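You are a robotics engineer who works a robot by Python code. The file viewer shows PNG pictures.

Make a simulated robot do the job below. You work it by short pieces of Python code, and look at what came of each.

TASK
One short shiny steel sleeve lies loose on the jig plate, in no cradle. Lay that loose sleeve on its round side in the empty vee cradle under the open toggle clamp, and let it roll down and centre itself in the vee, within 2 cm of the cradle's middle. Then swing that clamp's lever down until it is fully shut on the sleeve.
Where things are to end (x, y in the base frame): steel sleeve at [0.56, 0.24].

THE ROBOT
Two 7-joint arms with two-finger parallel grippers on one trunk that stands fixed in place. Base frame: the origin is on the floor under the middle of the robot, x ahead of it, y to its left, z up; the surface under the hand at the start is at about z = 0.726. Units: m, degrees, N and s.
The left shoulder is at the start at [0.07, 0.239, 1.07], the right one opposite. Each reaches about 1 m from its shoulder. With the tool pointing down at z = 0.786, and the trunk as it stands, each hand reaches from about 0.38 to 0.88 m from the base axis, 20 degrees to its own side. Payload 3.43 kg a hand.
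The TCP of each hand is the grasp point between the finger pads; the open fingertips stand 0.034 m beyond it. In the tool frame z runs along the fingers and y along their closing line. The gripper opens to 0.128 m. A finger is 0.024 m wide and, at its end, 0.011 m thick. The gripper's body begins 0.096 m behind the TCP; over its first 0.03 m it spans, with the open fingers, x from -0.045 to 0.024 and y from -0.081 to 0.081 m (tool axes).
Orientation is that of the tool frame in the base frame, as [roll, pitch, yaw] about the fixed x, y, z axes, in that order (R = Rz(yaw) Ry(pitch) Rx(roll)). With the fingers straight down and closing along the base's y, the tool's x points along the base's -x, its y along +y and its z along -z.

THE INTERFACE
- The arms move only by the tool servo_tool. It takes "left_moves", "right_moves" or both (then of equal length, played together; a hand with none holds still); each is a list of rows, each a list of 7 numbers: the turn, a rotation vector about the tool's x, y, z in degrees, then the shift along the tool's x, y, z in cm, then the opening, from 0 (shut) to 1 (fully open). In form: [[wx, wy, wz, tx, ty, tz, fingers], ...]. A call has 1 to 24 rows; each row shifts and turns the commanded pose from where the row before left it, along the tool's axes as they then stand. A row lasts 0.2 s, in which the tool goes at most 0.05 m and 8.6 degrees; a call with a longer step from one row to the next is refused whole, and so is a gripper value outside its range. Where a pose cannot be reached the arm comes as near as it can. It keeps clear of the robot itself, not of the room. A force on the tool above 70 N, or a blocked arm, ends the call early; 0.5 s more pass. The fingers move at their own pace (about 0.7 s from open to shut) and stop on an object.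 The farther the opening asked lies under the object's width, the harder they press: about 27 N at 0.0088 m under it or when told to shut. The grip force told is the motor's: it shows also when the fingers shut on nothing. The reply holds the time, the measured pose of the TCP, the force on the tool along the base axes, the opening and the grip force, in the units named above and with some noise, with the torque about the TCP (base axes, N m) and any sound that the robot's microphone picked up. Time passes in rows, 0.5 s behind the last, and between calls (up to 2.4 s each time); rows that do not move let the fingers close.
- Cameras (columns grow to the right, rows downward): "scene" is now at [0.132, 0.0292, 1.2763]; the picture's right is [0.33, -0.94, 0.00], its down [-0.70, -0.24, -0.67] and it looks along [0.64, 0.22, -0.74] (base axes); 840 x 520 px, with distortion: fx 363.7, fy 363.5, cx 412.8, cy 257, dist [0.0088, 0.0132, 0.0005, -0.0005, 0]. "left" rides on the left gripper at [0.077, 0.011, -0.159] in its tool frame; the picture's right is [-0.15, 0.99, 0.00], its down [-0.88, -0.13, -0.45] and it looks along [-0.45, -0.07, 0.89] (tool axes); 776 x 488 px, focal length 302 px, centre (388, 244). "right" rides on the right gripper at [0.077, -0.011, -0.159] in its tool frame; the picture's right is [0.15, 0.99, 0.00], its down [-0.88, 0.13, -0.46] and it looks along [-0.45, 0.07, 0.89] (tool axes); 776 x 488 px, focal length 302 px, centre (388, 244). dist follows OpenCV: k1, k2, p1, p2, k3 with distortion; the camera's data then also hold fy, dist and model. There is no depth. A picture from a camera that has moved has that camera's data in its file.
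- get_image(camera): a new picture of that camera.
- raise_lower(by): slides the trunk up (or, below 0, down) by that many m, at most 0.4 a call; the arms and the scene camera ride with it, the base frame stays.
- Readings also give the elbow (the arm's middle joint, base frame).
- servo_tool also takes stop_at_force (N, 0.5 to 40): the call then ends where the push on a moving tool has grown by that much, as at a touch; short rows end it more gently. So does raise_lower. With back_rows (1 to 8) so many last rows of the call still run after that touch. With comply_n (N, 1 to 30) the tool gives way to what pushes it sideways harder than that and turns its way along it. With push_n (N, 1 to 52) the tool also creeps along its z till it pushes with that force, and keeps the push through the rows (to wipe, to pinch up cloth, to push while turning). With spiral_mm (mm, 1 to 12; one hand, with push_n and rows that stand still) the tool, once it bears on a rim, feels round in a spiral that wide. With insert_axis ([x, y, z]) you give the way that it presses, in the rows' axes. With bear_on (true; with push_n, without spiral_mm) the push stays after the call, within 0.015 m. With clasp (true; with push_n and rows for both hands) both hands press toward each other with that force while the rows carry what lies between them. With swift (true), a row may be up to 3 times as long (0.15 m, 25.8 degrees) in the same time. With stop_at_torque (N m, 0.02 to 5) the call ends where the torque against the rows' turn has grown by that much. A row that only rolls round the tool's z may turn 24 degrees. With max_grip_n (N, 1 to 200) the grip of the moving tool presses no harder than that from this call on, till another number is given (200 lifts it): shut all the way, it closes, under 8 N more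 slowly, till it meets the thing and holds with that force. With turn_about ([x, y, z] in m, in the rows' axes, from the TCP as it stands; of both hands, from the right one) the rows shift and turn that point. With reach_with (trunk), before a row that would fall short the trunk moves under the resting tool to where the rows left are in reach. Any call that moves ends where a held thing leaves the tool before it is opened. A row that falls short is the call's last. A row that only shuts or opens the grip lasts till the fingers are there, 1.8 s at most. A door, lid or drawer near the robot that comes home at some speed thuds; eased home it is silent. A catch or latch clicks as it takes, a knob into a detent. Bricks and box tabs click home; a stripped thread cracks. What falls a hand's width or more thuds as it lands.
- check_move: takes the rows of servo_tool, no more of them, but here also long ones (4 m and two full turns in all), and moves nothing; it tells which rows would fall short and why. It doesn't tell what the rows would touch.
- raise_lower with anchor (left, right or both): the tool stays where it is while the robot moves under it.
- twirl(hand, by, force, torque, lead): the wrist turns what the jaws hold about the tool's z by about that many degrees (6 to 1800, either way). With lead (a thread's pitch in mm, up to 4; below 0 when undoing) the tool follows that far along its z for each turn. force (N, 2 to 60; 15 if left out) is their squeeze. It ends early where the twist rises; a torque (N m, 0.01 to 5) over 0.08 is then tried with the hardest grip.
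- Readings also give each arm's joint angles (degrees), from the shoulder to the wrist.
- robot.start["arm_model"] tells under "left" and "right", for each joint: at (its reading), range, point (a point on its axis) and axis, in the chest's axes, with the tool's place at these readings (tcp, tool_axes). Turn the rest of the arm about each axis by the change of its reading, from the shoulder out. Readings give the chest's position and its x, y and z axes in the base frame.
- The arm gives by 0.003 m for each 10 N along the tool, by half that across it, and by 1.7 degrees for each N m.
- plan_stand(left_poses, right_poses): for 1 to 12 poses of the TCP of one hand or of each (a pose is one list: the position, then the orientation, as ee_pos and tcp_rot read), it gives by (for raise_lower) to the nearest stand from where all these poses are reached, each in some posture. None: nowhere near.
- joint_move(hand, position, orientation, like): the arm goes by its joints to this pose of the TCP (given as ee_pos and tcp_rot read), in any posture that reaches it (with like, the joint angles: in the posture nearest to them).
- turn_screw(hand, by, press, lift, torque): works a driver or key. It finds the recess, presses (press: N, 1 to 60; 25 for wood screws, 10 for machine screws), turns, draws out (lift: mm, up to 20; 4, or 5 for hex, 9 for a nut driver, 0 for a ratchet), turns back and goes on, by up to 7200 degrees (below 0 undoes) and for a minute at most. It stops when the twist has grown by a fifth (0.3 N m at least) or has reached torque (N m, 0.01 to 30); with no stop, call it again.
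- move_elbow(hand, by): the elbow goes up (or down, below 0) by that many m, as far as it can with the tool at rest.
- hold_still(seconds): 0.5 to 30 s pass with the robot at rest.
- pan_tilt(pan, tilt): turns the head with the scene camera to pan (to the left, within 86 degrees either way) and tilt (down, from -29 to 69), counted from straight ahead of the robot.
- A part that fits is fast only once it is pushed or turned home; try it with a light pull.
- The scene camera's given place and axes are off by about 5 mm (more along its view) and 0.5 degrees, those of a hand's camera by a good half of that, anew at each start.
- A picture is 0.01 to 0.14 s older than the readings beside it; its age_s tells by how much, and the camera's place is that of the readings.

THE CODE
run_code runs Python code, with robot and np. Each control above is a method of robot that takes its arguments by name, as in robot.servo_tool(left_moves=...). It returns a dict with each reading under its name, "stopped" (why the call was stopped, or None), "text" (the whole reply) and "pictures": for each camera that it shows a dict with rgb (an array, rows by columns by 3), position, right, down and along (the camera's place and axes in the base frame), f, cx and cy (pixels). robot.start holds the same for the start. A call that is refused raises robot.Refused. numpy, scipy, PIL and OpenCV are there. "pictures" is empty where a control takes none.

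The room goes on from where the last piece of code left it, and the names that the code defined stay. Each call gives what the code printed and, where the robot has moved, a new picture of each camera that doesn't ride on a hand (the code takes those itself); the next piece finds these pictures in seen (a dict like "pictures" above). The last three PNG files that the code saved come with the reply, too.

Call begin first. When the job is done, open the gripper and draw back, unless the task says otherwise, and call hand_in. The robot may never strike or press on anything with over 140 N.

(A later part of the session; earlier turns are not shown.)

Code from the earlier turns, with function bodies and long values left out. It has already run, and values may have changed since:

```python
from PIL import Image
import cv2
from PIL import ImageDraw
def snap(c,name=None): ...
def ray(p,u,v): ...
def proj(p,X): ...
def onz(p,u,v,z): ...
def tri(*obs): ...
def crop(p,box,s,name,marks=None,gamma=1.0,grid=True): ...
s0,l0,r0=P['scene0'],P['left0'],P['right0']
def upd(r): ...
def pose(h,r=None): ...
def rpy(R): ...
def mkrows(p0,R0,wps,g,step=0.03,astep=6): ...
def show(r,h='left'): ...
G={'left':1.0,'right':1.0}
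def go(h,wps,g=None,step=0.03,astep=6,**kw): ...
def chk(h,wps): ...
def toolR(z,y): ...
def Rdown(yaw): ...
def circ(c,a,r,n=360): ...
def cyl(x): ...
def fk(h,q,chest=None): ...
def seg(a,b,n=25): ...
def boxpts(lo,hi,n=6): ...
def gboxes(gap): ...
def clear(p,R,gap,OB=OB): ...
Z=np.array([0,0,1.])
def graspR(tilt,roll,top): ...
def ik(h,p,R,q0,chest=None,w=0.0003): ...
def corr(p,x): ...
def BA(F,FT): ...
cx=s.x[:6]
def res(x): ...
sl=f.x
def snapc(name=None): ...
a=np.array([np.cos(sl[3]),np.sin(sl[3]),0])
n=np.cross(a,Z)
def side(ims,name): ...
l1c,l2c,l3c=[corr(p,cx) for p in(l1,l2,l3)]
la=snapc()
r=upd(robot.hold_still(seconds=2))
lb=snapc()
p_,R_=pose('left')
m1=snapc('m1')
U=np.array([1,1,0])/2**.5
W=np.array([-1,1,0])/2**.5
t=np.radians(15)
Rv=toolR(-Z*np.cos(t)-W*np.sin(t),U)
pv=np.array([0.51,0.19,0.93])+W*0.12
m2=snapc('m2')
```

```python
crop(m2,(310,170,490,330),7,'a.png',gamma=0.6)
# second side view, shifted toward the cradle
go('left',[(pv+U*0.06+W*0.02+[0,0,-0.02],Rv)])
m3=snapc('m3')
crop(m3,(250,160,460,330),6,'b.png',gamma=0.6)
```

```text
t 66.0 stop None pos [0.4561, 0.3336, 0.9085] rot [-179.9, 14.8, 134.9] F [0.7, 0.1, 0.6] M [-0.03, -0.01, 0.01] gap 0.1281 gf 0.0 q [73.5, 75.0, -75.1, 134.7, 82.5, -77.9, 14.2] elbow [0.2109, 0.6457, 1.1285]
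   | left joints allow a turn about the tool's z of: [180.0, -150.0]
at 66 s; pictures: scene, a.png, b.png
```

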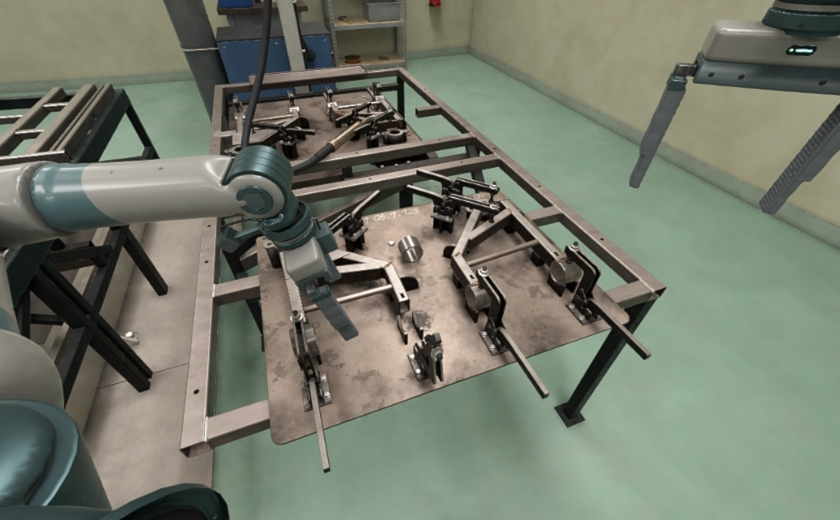

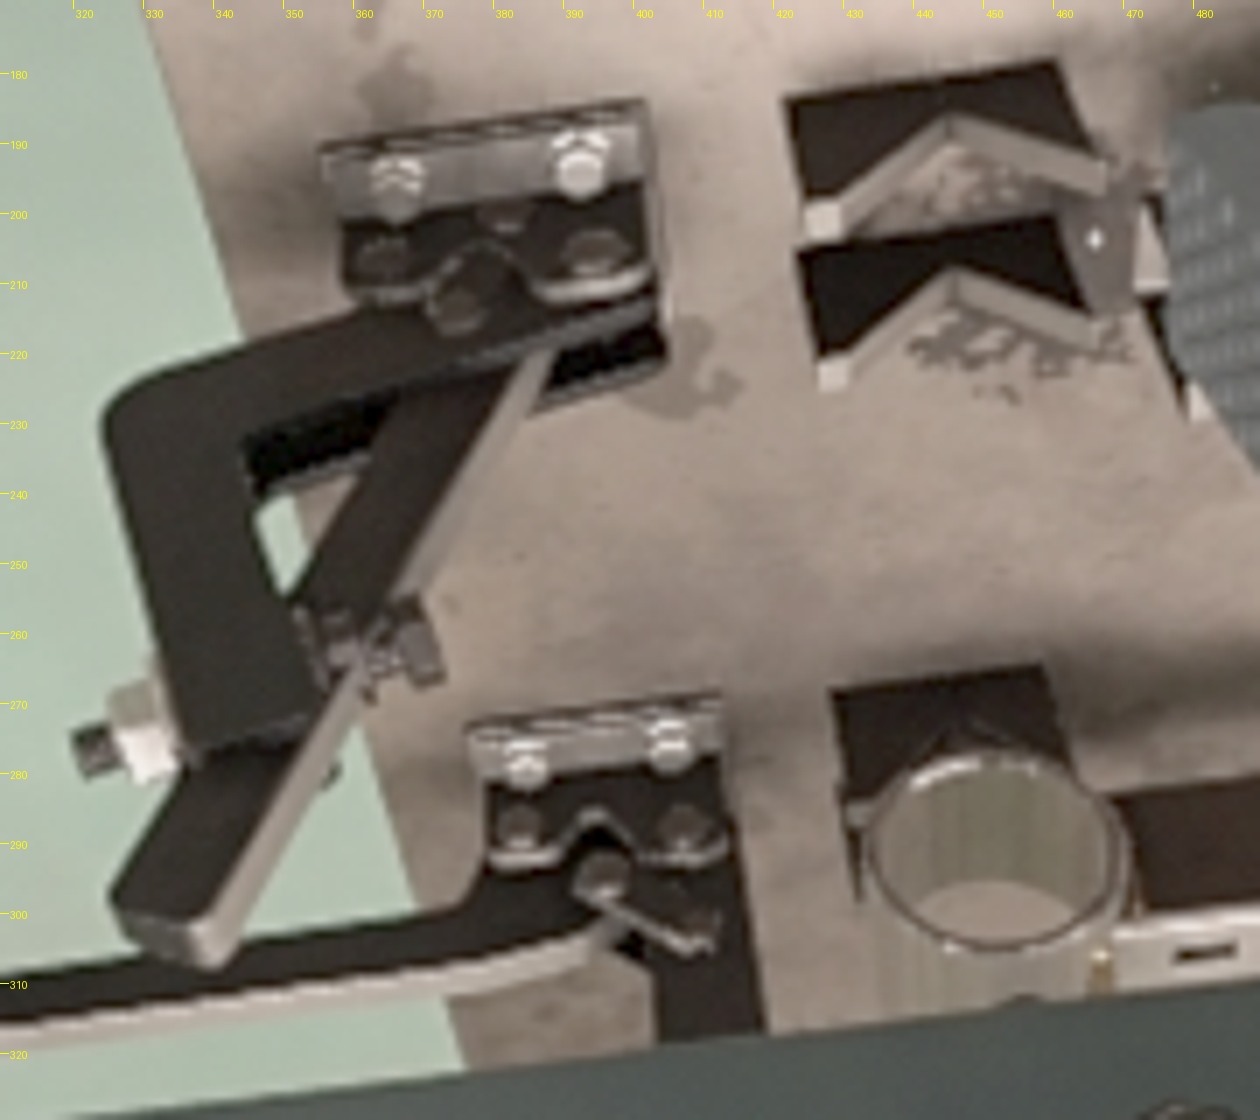

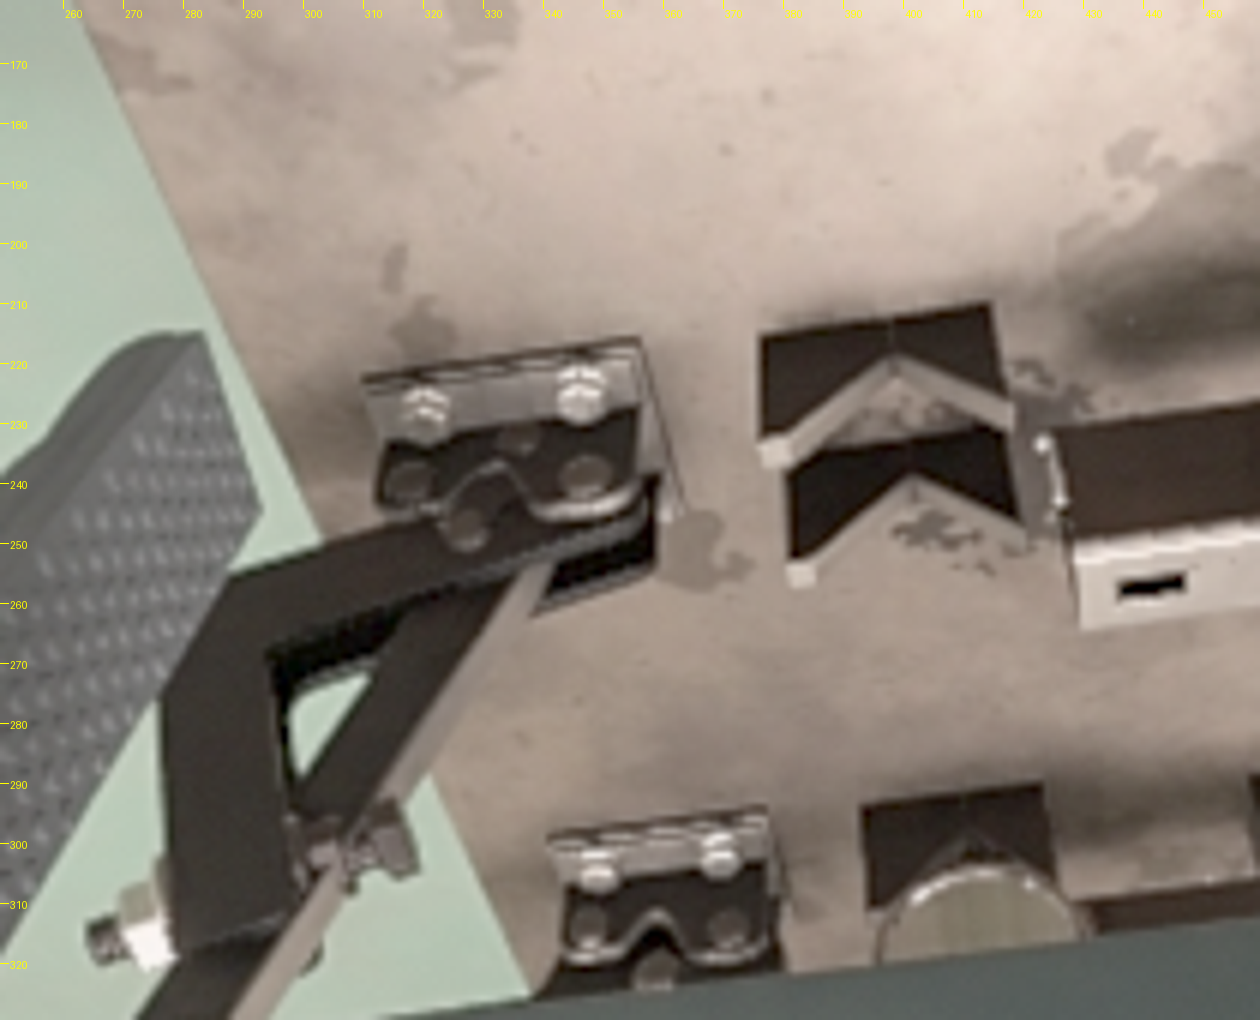

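```python
l0c=corr(l0,cx)
Q={'Atop':[(m1,372.6,204.2),(m2,427,200.7),(m3,378.7,234.7)],
'Btop':[(m1,401.4,200),(m2,428.6,223),(m3,383.2,255)],
'Abot':[(m1,370,178.3),(m2,445.4,187.7),(m3,398.4,220.3)],
'Bbot':[(m1,397.5,173.8),(m2,446,209.8),(m3,401.7,240.3)],
'Afar':[(m1,365.8,162.8),(m2,467.5,194.5),(m3,418.6,228.3)],
'tubeL':[(m1,368.3,162.3),(m3,428.3,250)],
'tubeR':[(m1,389,160),(m3,429.8,264.3)],
'boltLf':[(m1,377.6,227.5),(m2,392.3,194.5),(m3,346,226.5)],
'boltLn':[(m1,381,250),(m2,366.3,198),(m3,320.3,229.8)],
'spark':[(m1,398,145.4),(m2,466,203.5),(m3,423.3,233)]}
XQ={}
for k,v in Q.items():
    XQ[k],e=tri(*v);print(k,XQ[k],e,'u,w',round(XQ[k]@U,4),round(XQ[k]@W,4))
V0=(XQ['Abot']+XQ['Bbot'])/2;print('vee bottom',V0)
d1=XQ['Atop']-XQ['Btop']+XQ['Abot']-XQ['Bbot'];print('axis angle',np.degrees(np.arctan2(d1[1],d1[0])))
for v in (XQ['Afar']-XQ['Atop'],XQ['Afar']-XQ['boltLn']):print(np.degrees(np.arctan2(v[1],v[0])))
print('edge',[onz(m1,*q,0.724) for q in[(330,275.7),(449.5,259.8),(640,236)]])
def rect(p,O,Ux,woff,name,ur=(-0.32,0.06),zr=(0.71,0.93),s=3500,gamma=0.6,marks=[]):
    Wx=np.cross(Z,Ux)
    us=np.arange(ur[0],ur[1],1/s);zs=np.arange(zr[1],zr[0],-1/s)
    uu,zz=np.meshgrid(us,zs)
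    pts=np.array([O[0],O[1],0])+woff*Wx+uu.reshape(-1,1)*Ux+zz.reshape(-1,1)*Z
    Xc=(pts-p['position']);dep=Xc@p['along']
    uv=np.stack([p['cx']+p['f']*(Xc@p['right'])/dep,p['cy']+p['f']*(Xc@p['down'])/dep],1).reshape(*uu.shape,2).astype(np.float32)
    a_=cv2.remap(p['rgb'],uv[...,0],uv[...,1],cv2.INTER_CUBIC);a_=(255*(a_/255.)**gamma).astype(np.uint8)
    im=Image.fromarray(a_);d=ImageDraw.Draw(im)
    for u in np.arange(np.ceil(ur[0]*50)/50,ur[1],0.02):
        x=(u-ur[0])*s;d.text((x+2,0),'%.2f'%u,fill=(255,255,0))
        for z in np.arange(np.ceil(zr[0]*50)/50,zr[1],0.02):
            y=(zr[1]-z)*s;d.line([(x-3,y),(x+3,y)],fill=(0,255,255));d.line([(x,y-3),(x,y+3)],fill=(0,255,255));d.text((0,y),'%.2f'%z,fill=(255,255,0))
    for u,z in marks:
        x=(u-ur[0])*s;y=(zr[1]-z)*s;d.ellipse([x-2,y-2,x+2,y+2],fill=(255,0,0))
    im.save(name);return im
rect(m2,V0,U,0.005,'a.png')
```

```text
Atop [0.527  0.2356 0.76  ] [0.0008, 0.0001, 0.0009] u,w 0.5392 -0.2061
Btop [0.5515 0.2112 0.7601] [0.0009, 0.0002, 0.001] u,w 0.5393 -0.2407
Abot [0.5453 0.2537 0.7373] [0.0011, 0.0004, 0.0008] u,w 0.565 -0.2062
Bbot [0.5696 0.2299 0.7376] [0.0009, 0.0005, 0.0009] u,w 0.5654 -0.2402
Afar [0.5618 0.2698 0.7582] [0.001, 0.0003, 0.0008] u,w 0.588 -0.2065
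tubeL [0.5704 0.2702 0.7913] [0.0008, 0.0008] u,w 0.5944 -0.2123
tubeR [0.5853 0.2552 0.7938] [0.0012, 0.0012] u,w 0.5944 -0.2334
boltLf [0.4972 0.2072 0.7366] [0.0004, 0.0006, 0.0009] u,w 0.4981 -0.205
boltLn [0.473  0.1841 0.7371] [0.0005, 0.0008, 0.0011] u,w 0.4646 -0.2043
spark [0.5948 0.2476 0.7225] [0.0009, 0.0004, 0.001] u,w 0.5957 -0.2455
vee bottom [0.5575 0.2418 0.7375]
axis angle 135.39166750656713
44.51452494960717
43.97280617941995
edge [array([0.3874, 0.2155, 0.724 ]), array([0.5124, 0.0908, 0.724 ]), array([ 0.6986, -0.0985,  0.724 ])]
at 66 s; pictures: a.png
```

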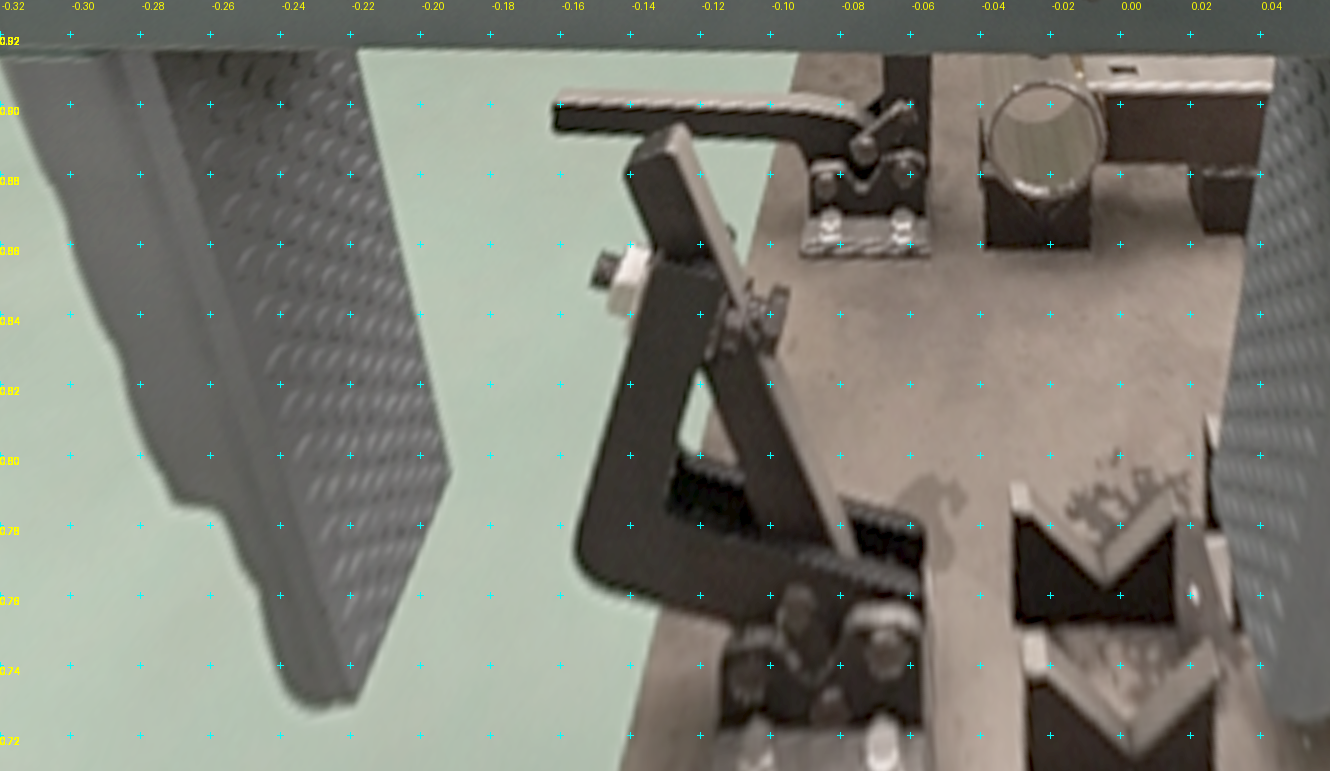

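```python
ang=np.radians(44.8);U=np.array([np.cos(ang),np.sin(ang),0]);W=np.cross(Z,U)
def uwz(X): return np.array([(X-V0)@U,(X-V0)@W,X[2]])
def xyz(u,w,z): return np.array([V0[0],V0[1],0])+u*U+w*W+z*Z
def onw(p,u,v,w):
    o,d=ray(p,u,v);t=(w-(o-V0)@W)/(d@W);return uwz(o+t*d)
print('twin4 bolt',uwz(tri((m1,682,184),(l1c,62/1.6,352/1.6))[0]))
tw=tri((m2,405,276.5),(m3,369.5,302.5),(l2c,287/1.6,146/1.6));print('twin3 bolt',uwz(tw[0]),tw[1])
wt=uwz(tw[0])[1]-0.0187
print('pivots open',onw(m2,364.3,207,0.0135),onw(m3,318,239.5,0.0135),onw(m2,394.5,205.3,0.0135),onw(m3,347.3,238.7,0.0135))
print('pivots twin',onw(m2,384,287.3,wt+0.0135),onw(m2,407,287.3,wt+0.0135))
print('tip open',onw(m2,325,298,0.0045),onw(m2,336,302,0.0045))
rect(m2,V0,U,wt+0.0045,'a.png',zr=(0.71,0.87),ur=(-0.3,0.06))
w4=uwz(tri((m1,682,184),(l1c,62/1.6,352/1.6))[0])[1]
crop(m1,(650,90,776,330),5,'b.png',gamma=0.6)
```

```text
twin4 bolt [-0.0229 -0.2602  0.838 ]
twin3 bolt [-0.0667 -0.1452  0.7332] [0.0007, 0.0007, 0.0002]
pivots open [-0.1043  0.0135  0.7503] [-0.1028  0.0135  0.7485] [-0.0661  0.0135  0.7555] [-0.0649  0.0135  0.7547]
pivots twin [-0.1034 -0.1504  0.747 ] [-0.066  -0.1504  0.7526]
tip open [-0.1419  0.0045  0.8811] [-0.1304  0.0045  0.8874]
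at 66 s; pictures: a.png, b.png
```

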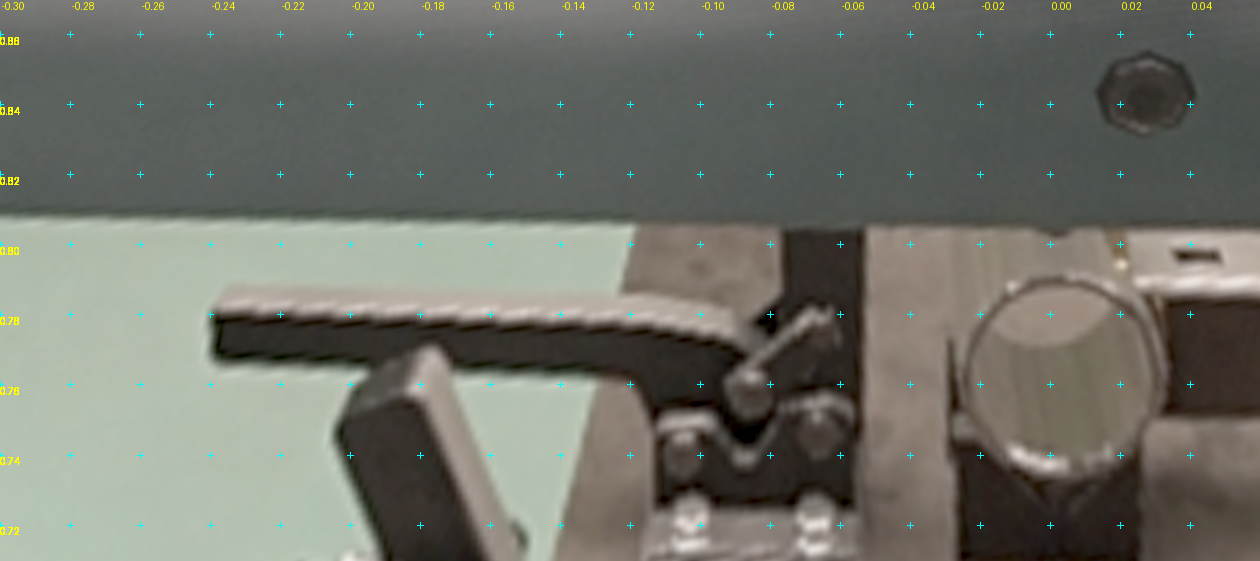

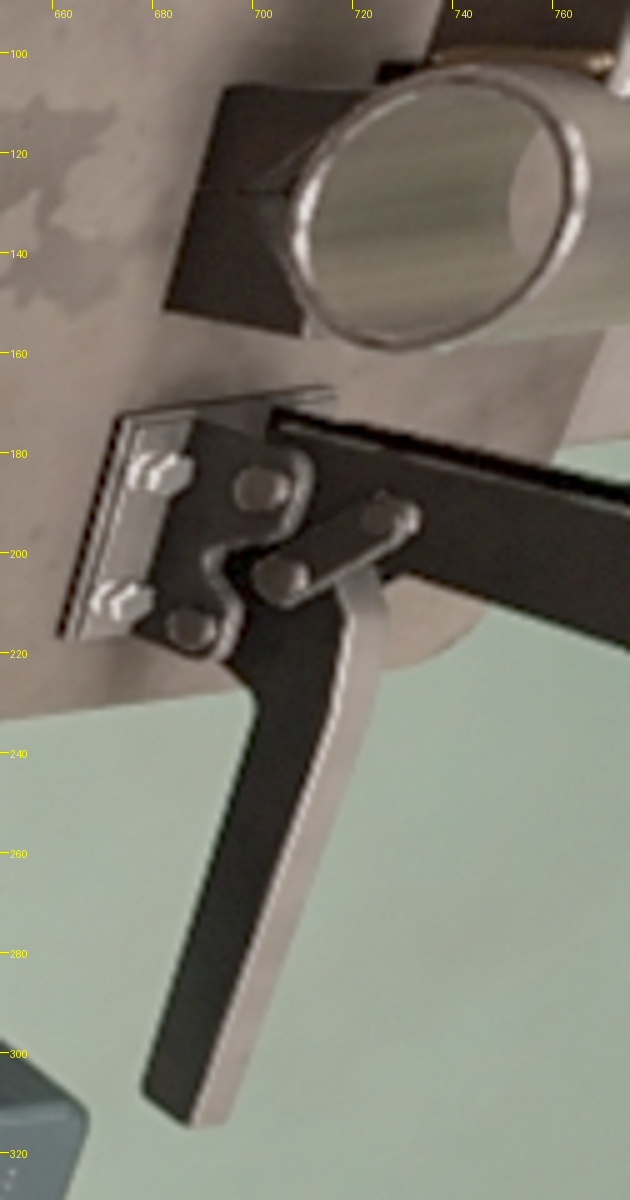

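```python
Ra=Rdown(312)
go('left',[([0.50,0.35,0.95],Ra),([0.765,0.342,0.93],Ra),([0.77,0.342,0.87],Ra)],g=0.075/0.128)
n1=snapc('n1')
s2_=sl.copy();s2_[:3]=[0.772,0.342,0.751];s2_[3]=np.radians(41.8)
crop(n1,(308,100,468,260),7,'a.png',marks=np.vstack(cyl(s2_))[::15])
crop(m2,(570,190,660,270),9,'b.png',marks=np.vstack(cyl(s2_))[::15])
```

```text
t 70.3 stop None pos [0.7686, 0.3404, 0.8723] rot [179.9, 0.2, 131.8] F [-0.1, 1.2, -0.5] M [-0.01, 0.01, 0.0] gap 0.0749 gf 0.0 q [81.8, 33.5, -79.6, 58.5, 80.9, -90.9, -23.9] elbow [0.4431, 0.4487, 1.108]
   | left joints allow a turn about the tool's z of: [140.0, -200.0]
at 70 s; pictures: scene, a.png, b.png
```

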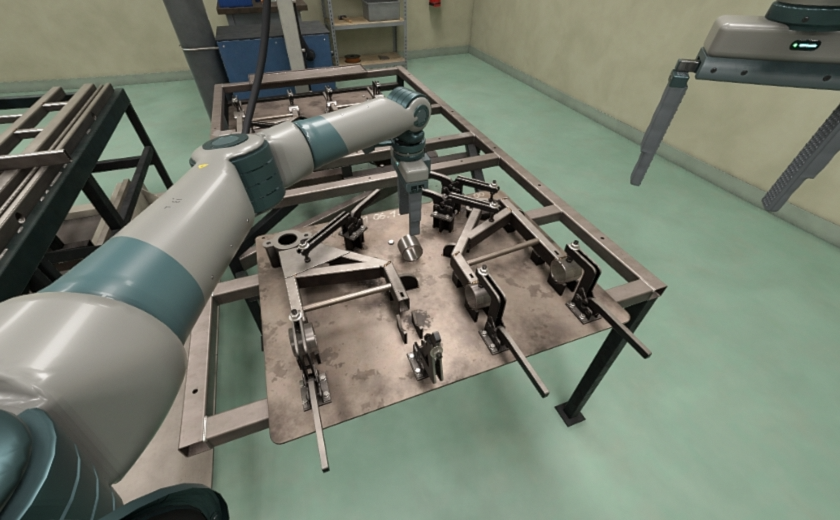

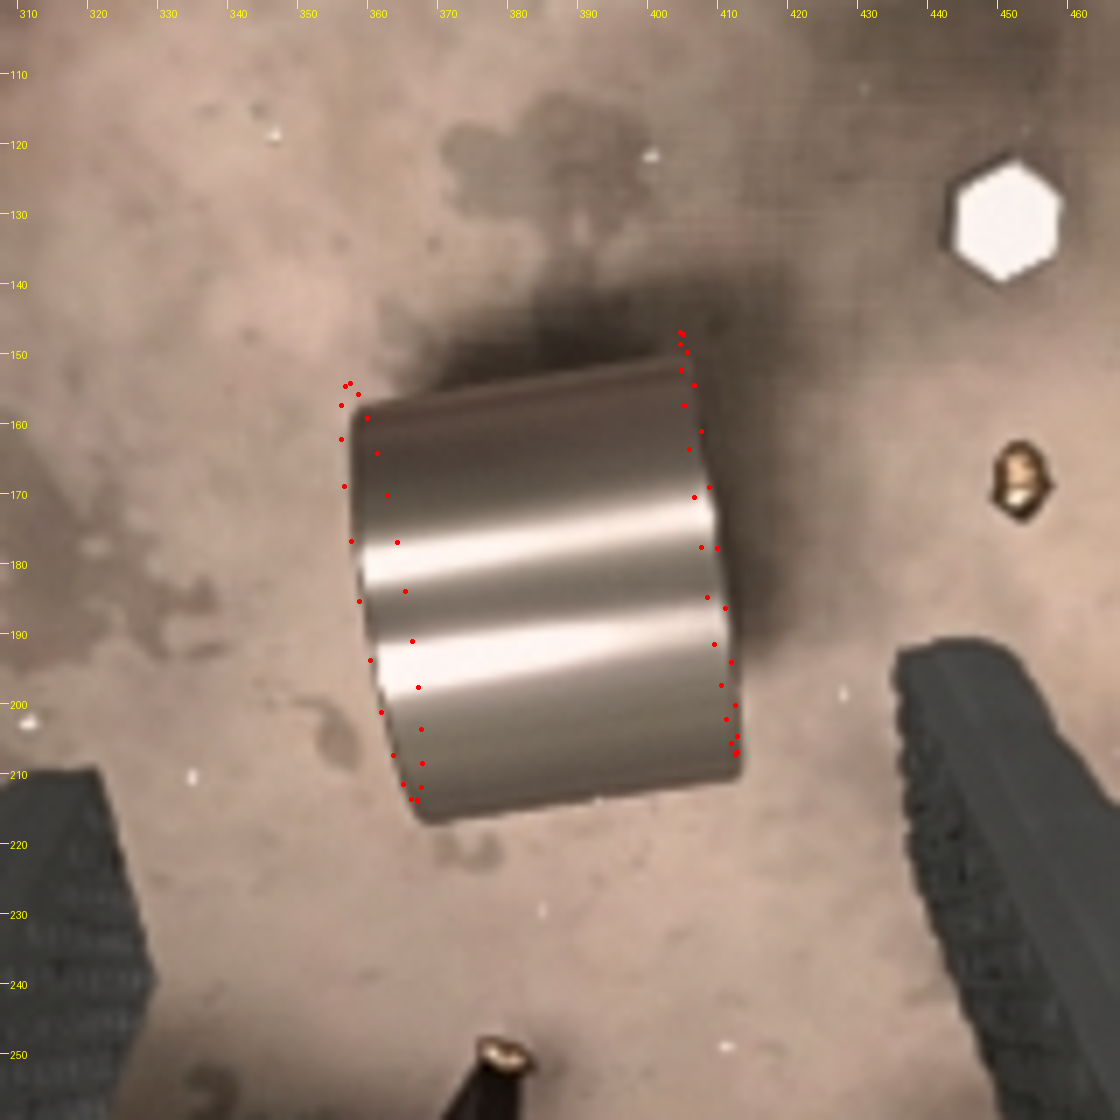

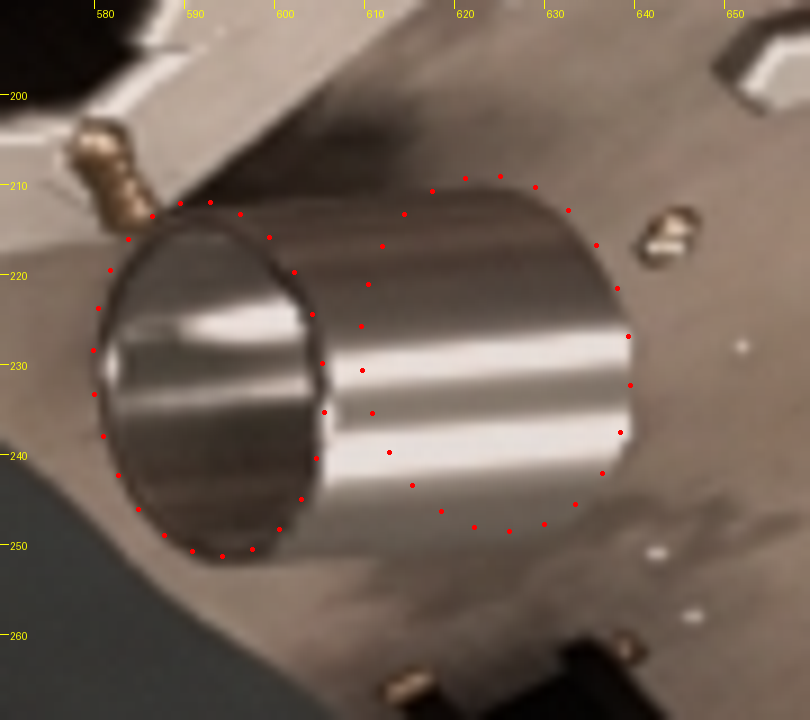

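```python
C2=np.array([0.772,0.342,0.751])+0.0025*n+0.0003*a;s2_[:3]=C2
go('left',[(C2+[0,0,0.08],Ra)],step=0.015)
go('left',[(C2+[0,0,0.034],Ra)],step=0.008,stop_at_force=5)
n2=snapc('n2');p_,R_=pose('left');print('sleeve in tool',R_.inv().apply(C2-p_))
crop(n2,(298,140,478,300),6,'a.png',marks=np.vstack(cyl(s2_))[::15])
```

```text
t 71.4 stop None pos [0.7751, 0.3403, 0.8291] rot [-179.9, 0.1, 132.2] F [0.1, 0.9, 0.4] M [-0.01, -0.01, 0.01] gap 0.0749 gf 0.0 q [78.0, 31.2, -79.5, 53.5, 79.3, -87.0, -26.1] elbow [0.4464, 0.4346, 1.0921]
   | left joints allow a turn about the tool's z of: [140.0, -200.0]
t 73.7 stop None pos [0.7733, 0.3401, 0.7864] rot [179.8, -0.4, 131.9] F [-0.3, 0.6, 0.0] M [-0.01, 0.0, -0.01] gap 0.0749 gf 0.1 q [74.7, 29.9, -79.5, 51.1, 77.5, -83.7, -27.5] elbow [0.4453, 0.427, 1.0709]
   | left joints allow a turn about the tool's z of: [140.0, -200.0]
sleeve in tool [-0.0005  0.0005  0.0354]
at 74 s; pictures: scene, a.png
```

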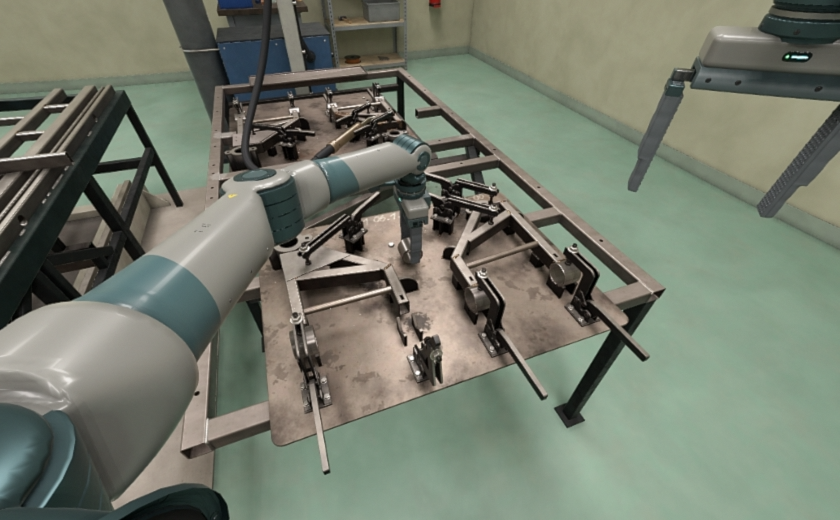

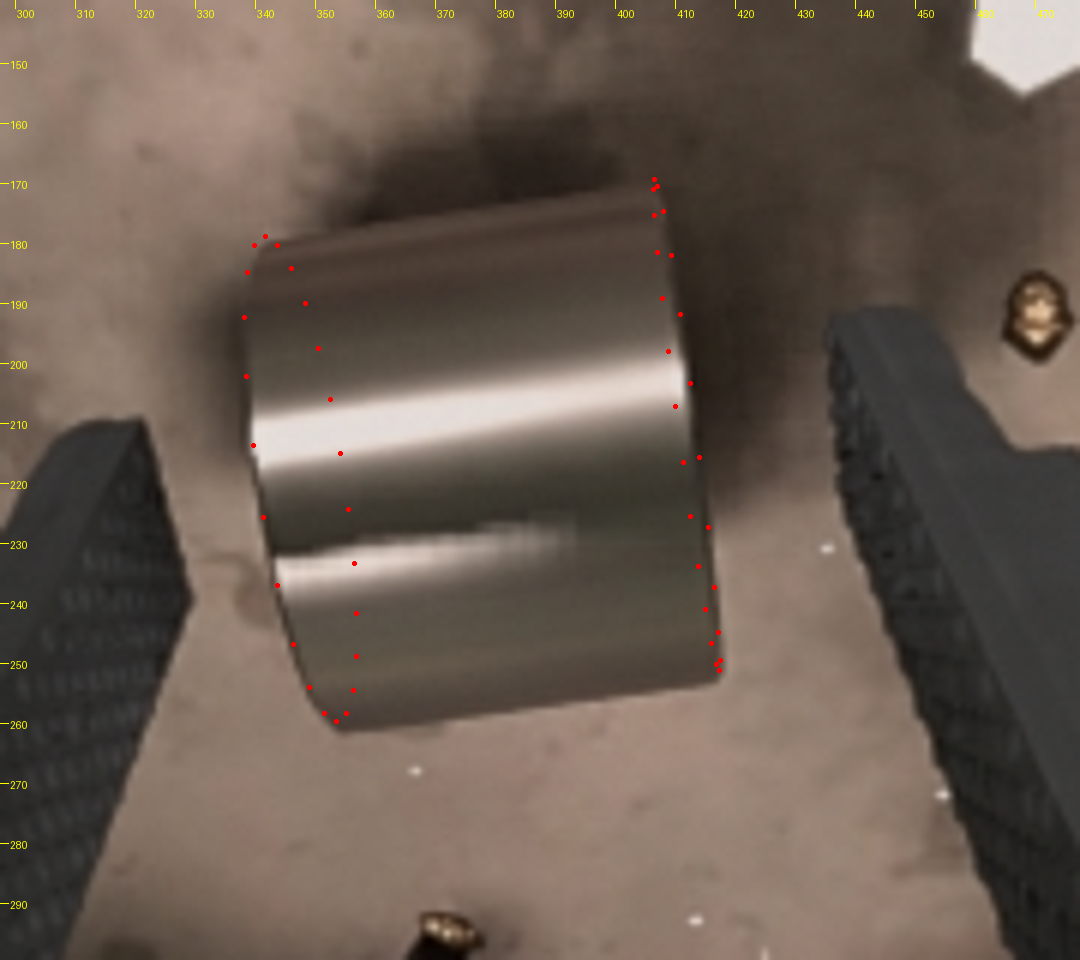

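```python
r=upd(robot.servo_tool(left_moves=[[0,0,0,-0.12,0.0,0.1,0.06/0.128],[0,0,0,0,0,0,0.052/0.128]]));show(r)
r=upd(robot.servo_tool(left_moves=[[0,0,0,0,0,0,0.0]]*4,max_grip_n=25));show(r);G['left']=0.0
n3=snapc('n3');pg2,Rg2=pose('left')
go('left',[(pg2+[0,0,0.03],Rg2)],step=0.008)
n4=snapc('n4')
side([crop(p,(298,140,478,300),4,'a.png') for p in(n3,n4)],'a.png')
```

```text
t 74.3 stop None pos [0.7754, 0.3394, 0.7854] rot [179.8, -0.4, 131.9] F [0.2, 0.1, 0.2] M [0.0, 0.0, 0.0] gap 0.052 gf 0.0 q [74.7, 29.7, -79.5, 50.6, 77.6, -83.7, -27.7] elbow [0.4454, 0.422, 1.0682]
   | left joints allow a turn about the tool's z of: [140.0, -200.0]
t 75.4 stop None pos [0.7751, 0.3391, 0.7856] rot [179.8, -0.4, 131.9] F [1.2, 0.5, 1.5] M [0.04, -0.01, -0.02] gap 0.044 gf 27.1 q [74.7, 29.7, -79.5, 50.7, 77.5, -83.7, -27.6] elbow [0.4454, 0.422, 1.0682]
   | left joints allow a turn about the tool's z of: [140.0, -200.0]
t 77.0 stop None pos [0.7743, 0.3396, 0.8147] rot [179.9, -0.4, 131.9] F [-0.7, 0.1, -2.6] M [0.0, -0.02, 0.01] gap 0.044 gf 27.6 q [76.5, 30.9, -78.6, 53.2, 77.8, -86.5, -26.5] elbow [0.4445, 0.4339, 1.0826]
   | left joints allow a turn about the tool's z of: [140.0, -200.0]
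at 77 s; pictures: scene, a.png
```

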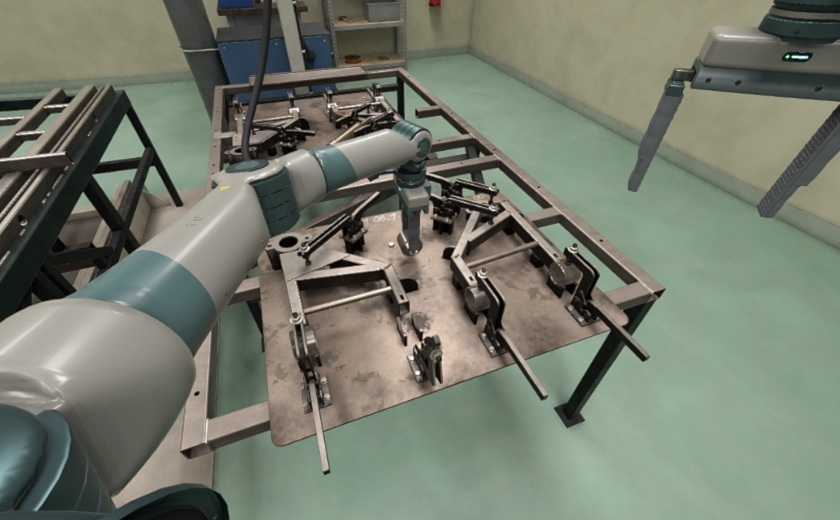

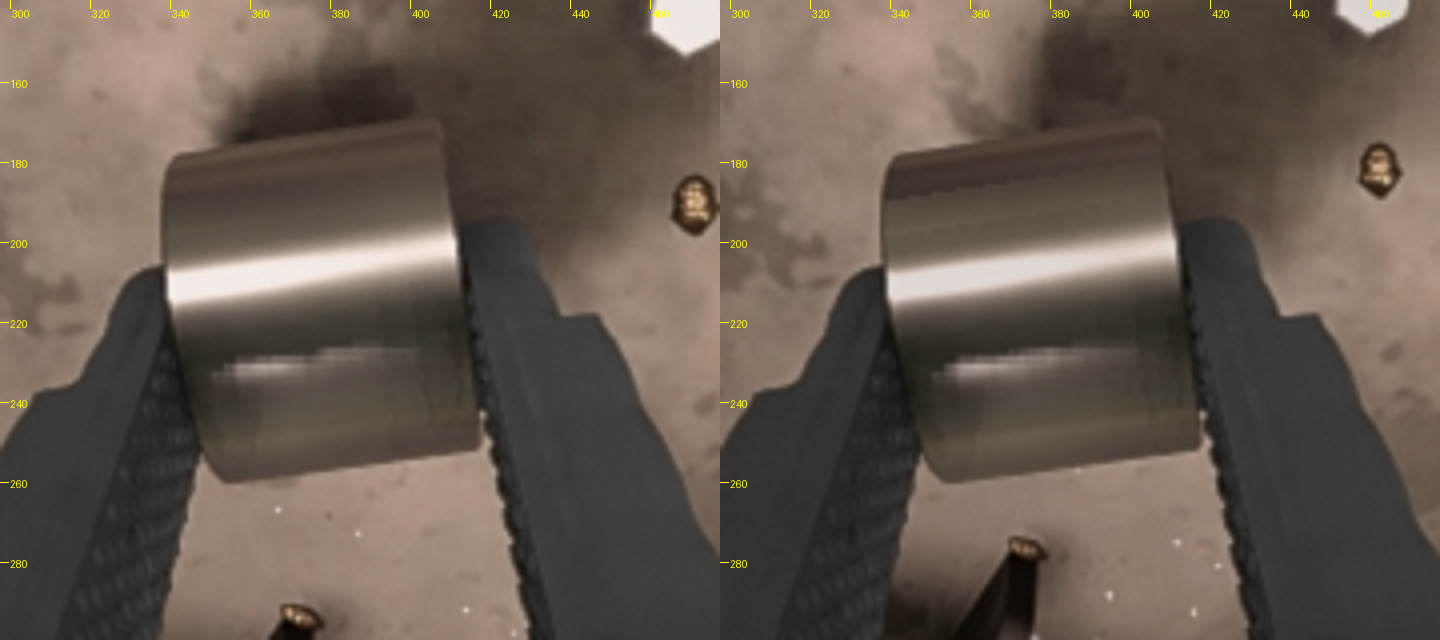

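```python
Rp=Rdown(224.8)
go('left',[(pg2+[-0.01,0,0.15],Rg2),(xyz(0.02,0,0.94),Rp),(xyz(-0.007,0,0.89),Rp)],step=0.02,astep=5)
k1=snapc('k1');p_,R_=pose('left');print(uwz(p_))
vee=[xyz(u,w,z) for w in(-0.0172,0.0172) for u,z in[(-0.026,0.76),(0,0.7375),(0.023,0.758)]]+[XQ['tubeL'],XQ['tubeR'],XQ['boltLf'],XQ['spark']]
crop(k1,(288,80,488,300),5,'a.png',marks=vee,gamma=0.7)
```

```text
t 83.5 stop None pos [0.5513, 0.2377, 0.8912] rot [179.7, -0.1, 44.9] F [0.3, -0.7, -3.1] M [0.02, 0.02, -0.01] gap 0.044 gf 27.2 q [79.1, 47.3, -81.0, 114.2, 83.4, -93.5, -69.1] elbow [0.3771, 0.5344, 1.108]
   | left joints allow a turn about the tool's z of: [100.0, -240.0]
[-0.0073  0.0014  0.8912]
at 84 s; pictures: scene, a.png
```

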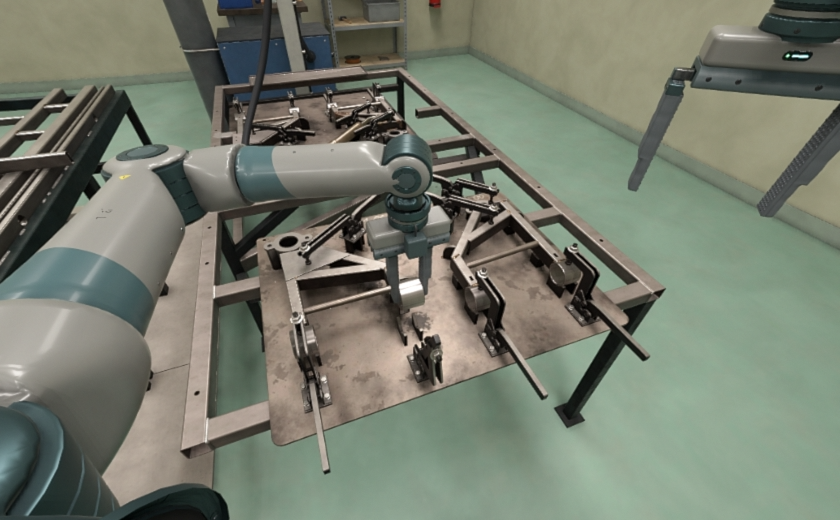

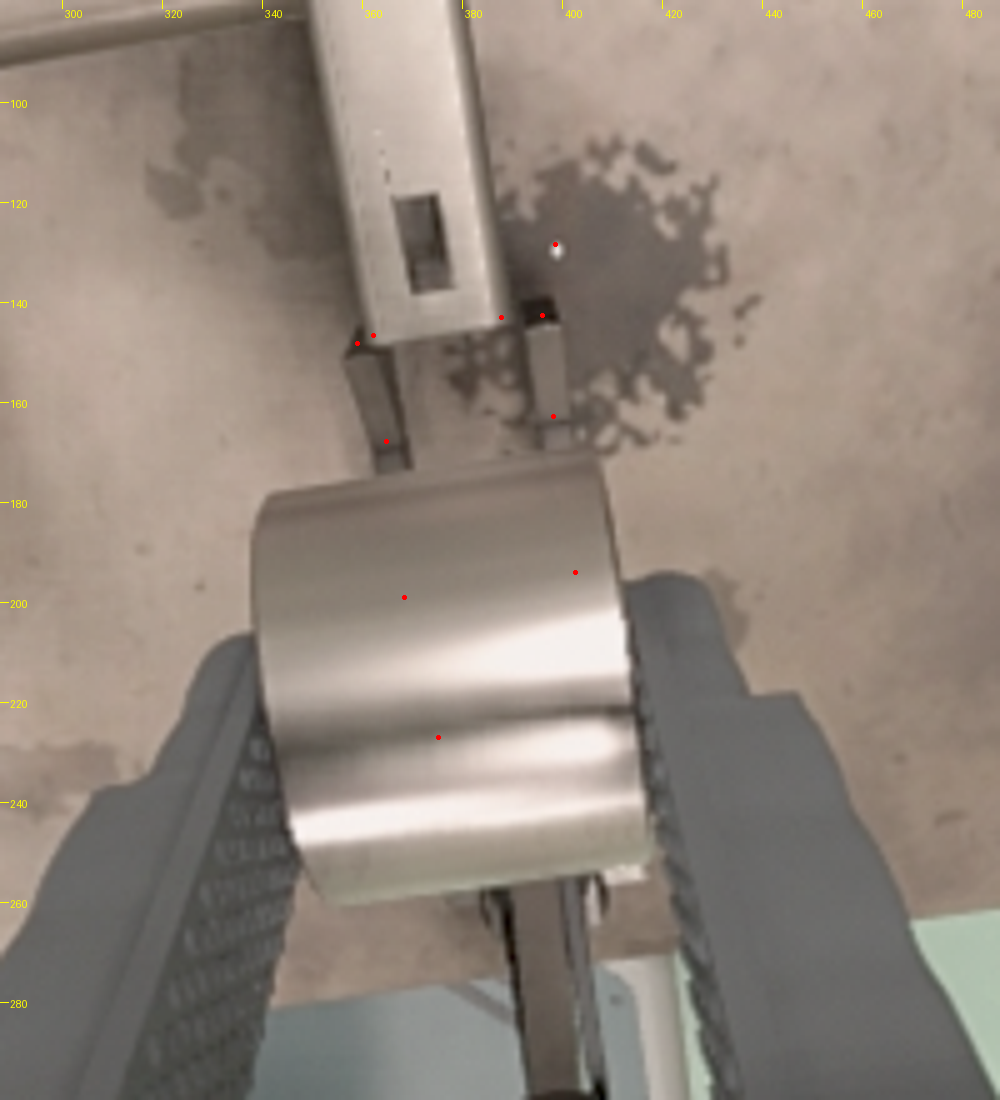

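```python
go('left',[(xyz(-0.007,0,0.835),Rp)],step=0.012,stop_at_force=5)
p_,R_=pose('left');print(uwz(p_))
r=go('left',[(xyz(-0.007,0,0.809),Rp)],step=0.0015,stop_at_force=3)
k2=snapc('k2');p_,R_=pose('left');print(uwz(p_))
crop(k2,(288,100,488,300),5,'a.png',gamma=0.7)
sc=snap('scene');crop(sc,(370,270,470,390),8,'b.png',gamma=0.7)
```

```text
t 86.3 stop None pos [0.5533, 0.2364, 0.8343] rot [-179.8, 0.0, 44.7] F [0.1, -1.0, -2.3] M [0.05, 0.01, -0.02] gap 0.044 gf 26.8 q [74.3, 46.3, -83.2, 112.1, 78.0, -89.9, -70.0] elbow [0.3787, 0.5255, 1.0835]
   | left joints allow a turn about the tool's z of: [100.0, -250.0]
[-0.0068 -0.0009  0.8343]
t 89.9 stop stopped in row 15 (left hand): the force on the tool changed by as much as was asked; the commanded pose now lies on the row's line, as far along as the tool got pos [0.5537, 0.236, 0.8173] rot [-179.8, 0.0, 44.7] F [0.4, -0.5, -2.6] M [0.01, 0.01, 0.01] gap 0.044 gf 26.8 q [72.6, 46.2, -83.8, 111.3, 76.3, -88.5, -70.5] elbow [0.3744, 0.5267, 1.0701]
   | left joints allow a turn about the tool's z of: [100.0, -250.0]
   | stopped in row 15 (left hand): the force on the tool changed by as much as was asked; the commanded pose now lies on the row's line, as far along as the tool got
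[-0.0068 -0.0015  0.8173]
at 90 s; pictures: scene, a.png, b.png
```

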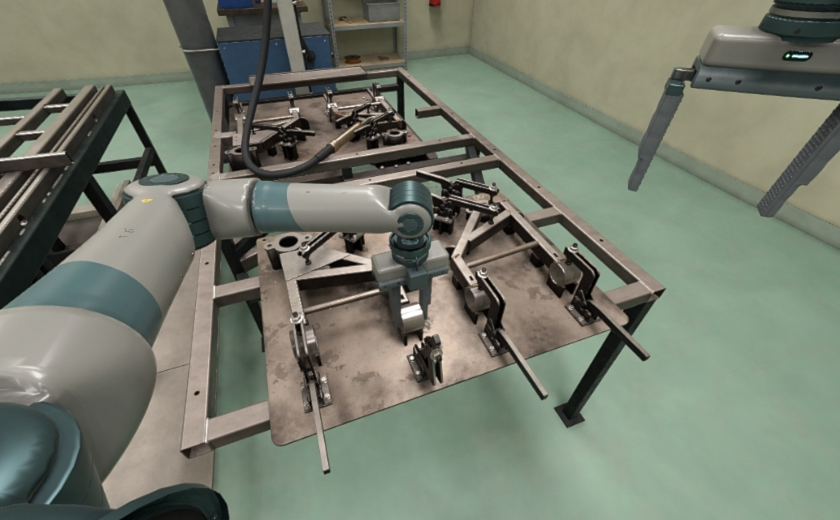

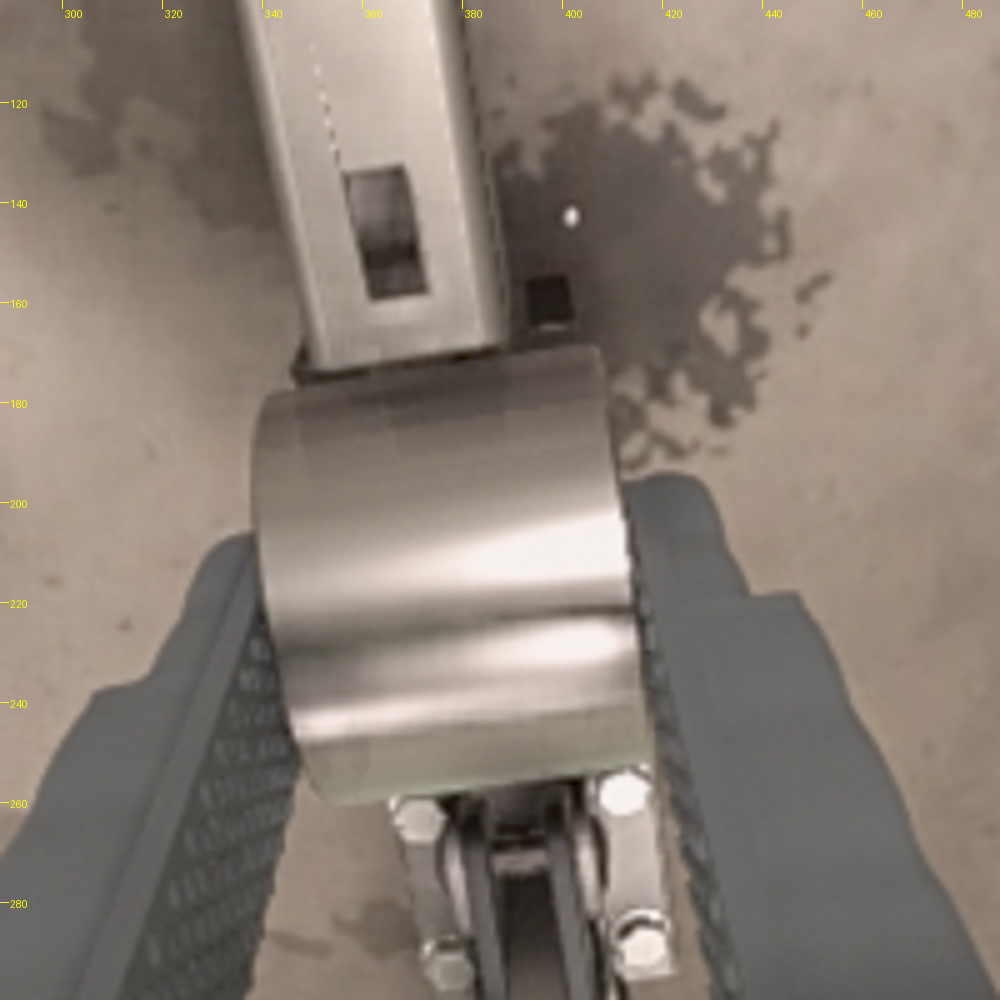

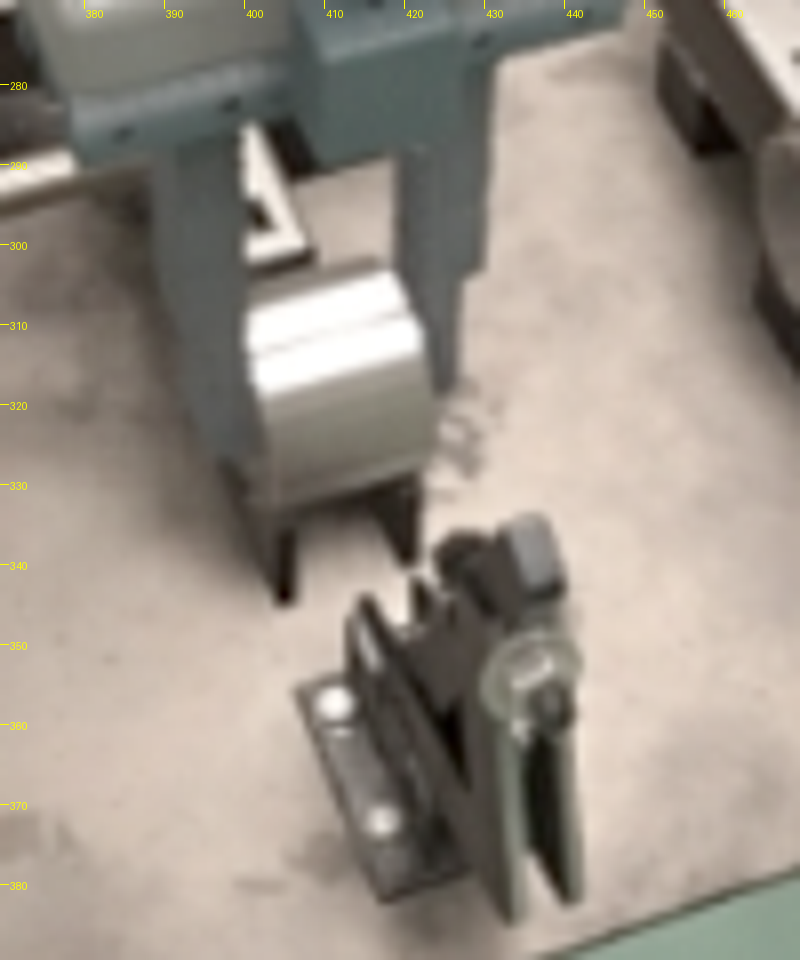

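```python
p_,R_=pose('left')
go('left',[(p_+0.0013*W-0.0004*Z,R_)])
r=upd(robot.servo_tool(left_moves=[[0,0,0,0,0,0,g/0.128] for g in(0.038,0.042,0.046,0.050,0.050,0.050)]));show(r);G['left']=0.05/0.128
r=upd(robot.hold_still(seconds=1.5));show(r)
k3=snapc('k3');p_,R_=pose('left');print(uwz(p_))
seat=np.array([*xyz(-0.001,0,0.777),ang+np.pi/2,0.028,0.044])
crop(k3,(288,100,488,300),5,'a.png',gamma=0.7,marks=np.vstack(cyl(seat))[::15])
```

```text
t 90.4 stop None pos [0.5531, 0.2385, 0.8154] rot [180.0, 0.0, 44.9] F [0.9, 0.4, -1.4] M [-0.06, -0.04, 0.04] gap 0.044 gf 27.6 q [72.5, 46.4, -83.8, 111.6, 76.1, -88.3, -70.3] elbow [0.377, 0.5268, 1.0711]
   | left joints allow a turn about the tool's z of: [100.0, -250.0]
t 92.1 stop None pos [0.5518, 0.2373, 0.8165] rot [180.0, 0.1, 44.9] F [0.6, 0.2, 0.2] M [0.01, 0.03, -0.03] gap 0.05 gf 0.1 q [72.4, 46.5, -83.7, 111.7, 76.2, -88.2, -70.3] elbow [0.3739, 0.5255, 1.0742]
   | left joints allow a turn about the tool's z of: [100.0, -250.0]
t 93.6 stop None pos [0.5518, 0.2374, 0.8165] rot [180.0, 0.0, 44.9] F [0.6, -0.1, 0.3] M [0.0, 0.01, 0.02] gap 0.05 gf 0.0 q [72.4, 46.5, -83.7, 111.7, 76.2, -88.2, -70.3] elbow [0.3739, 0.5255, 1.0742]
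[-0.0071  0.0009  0.8165]
at 94 s; pictures: scene, a.png
```

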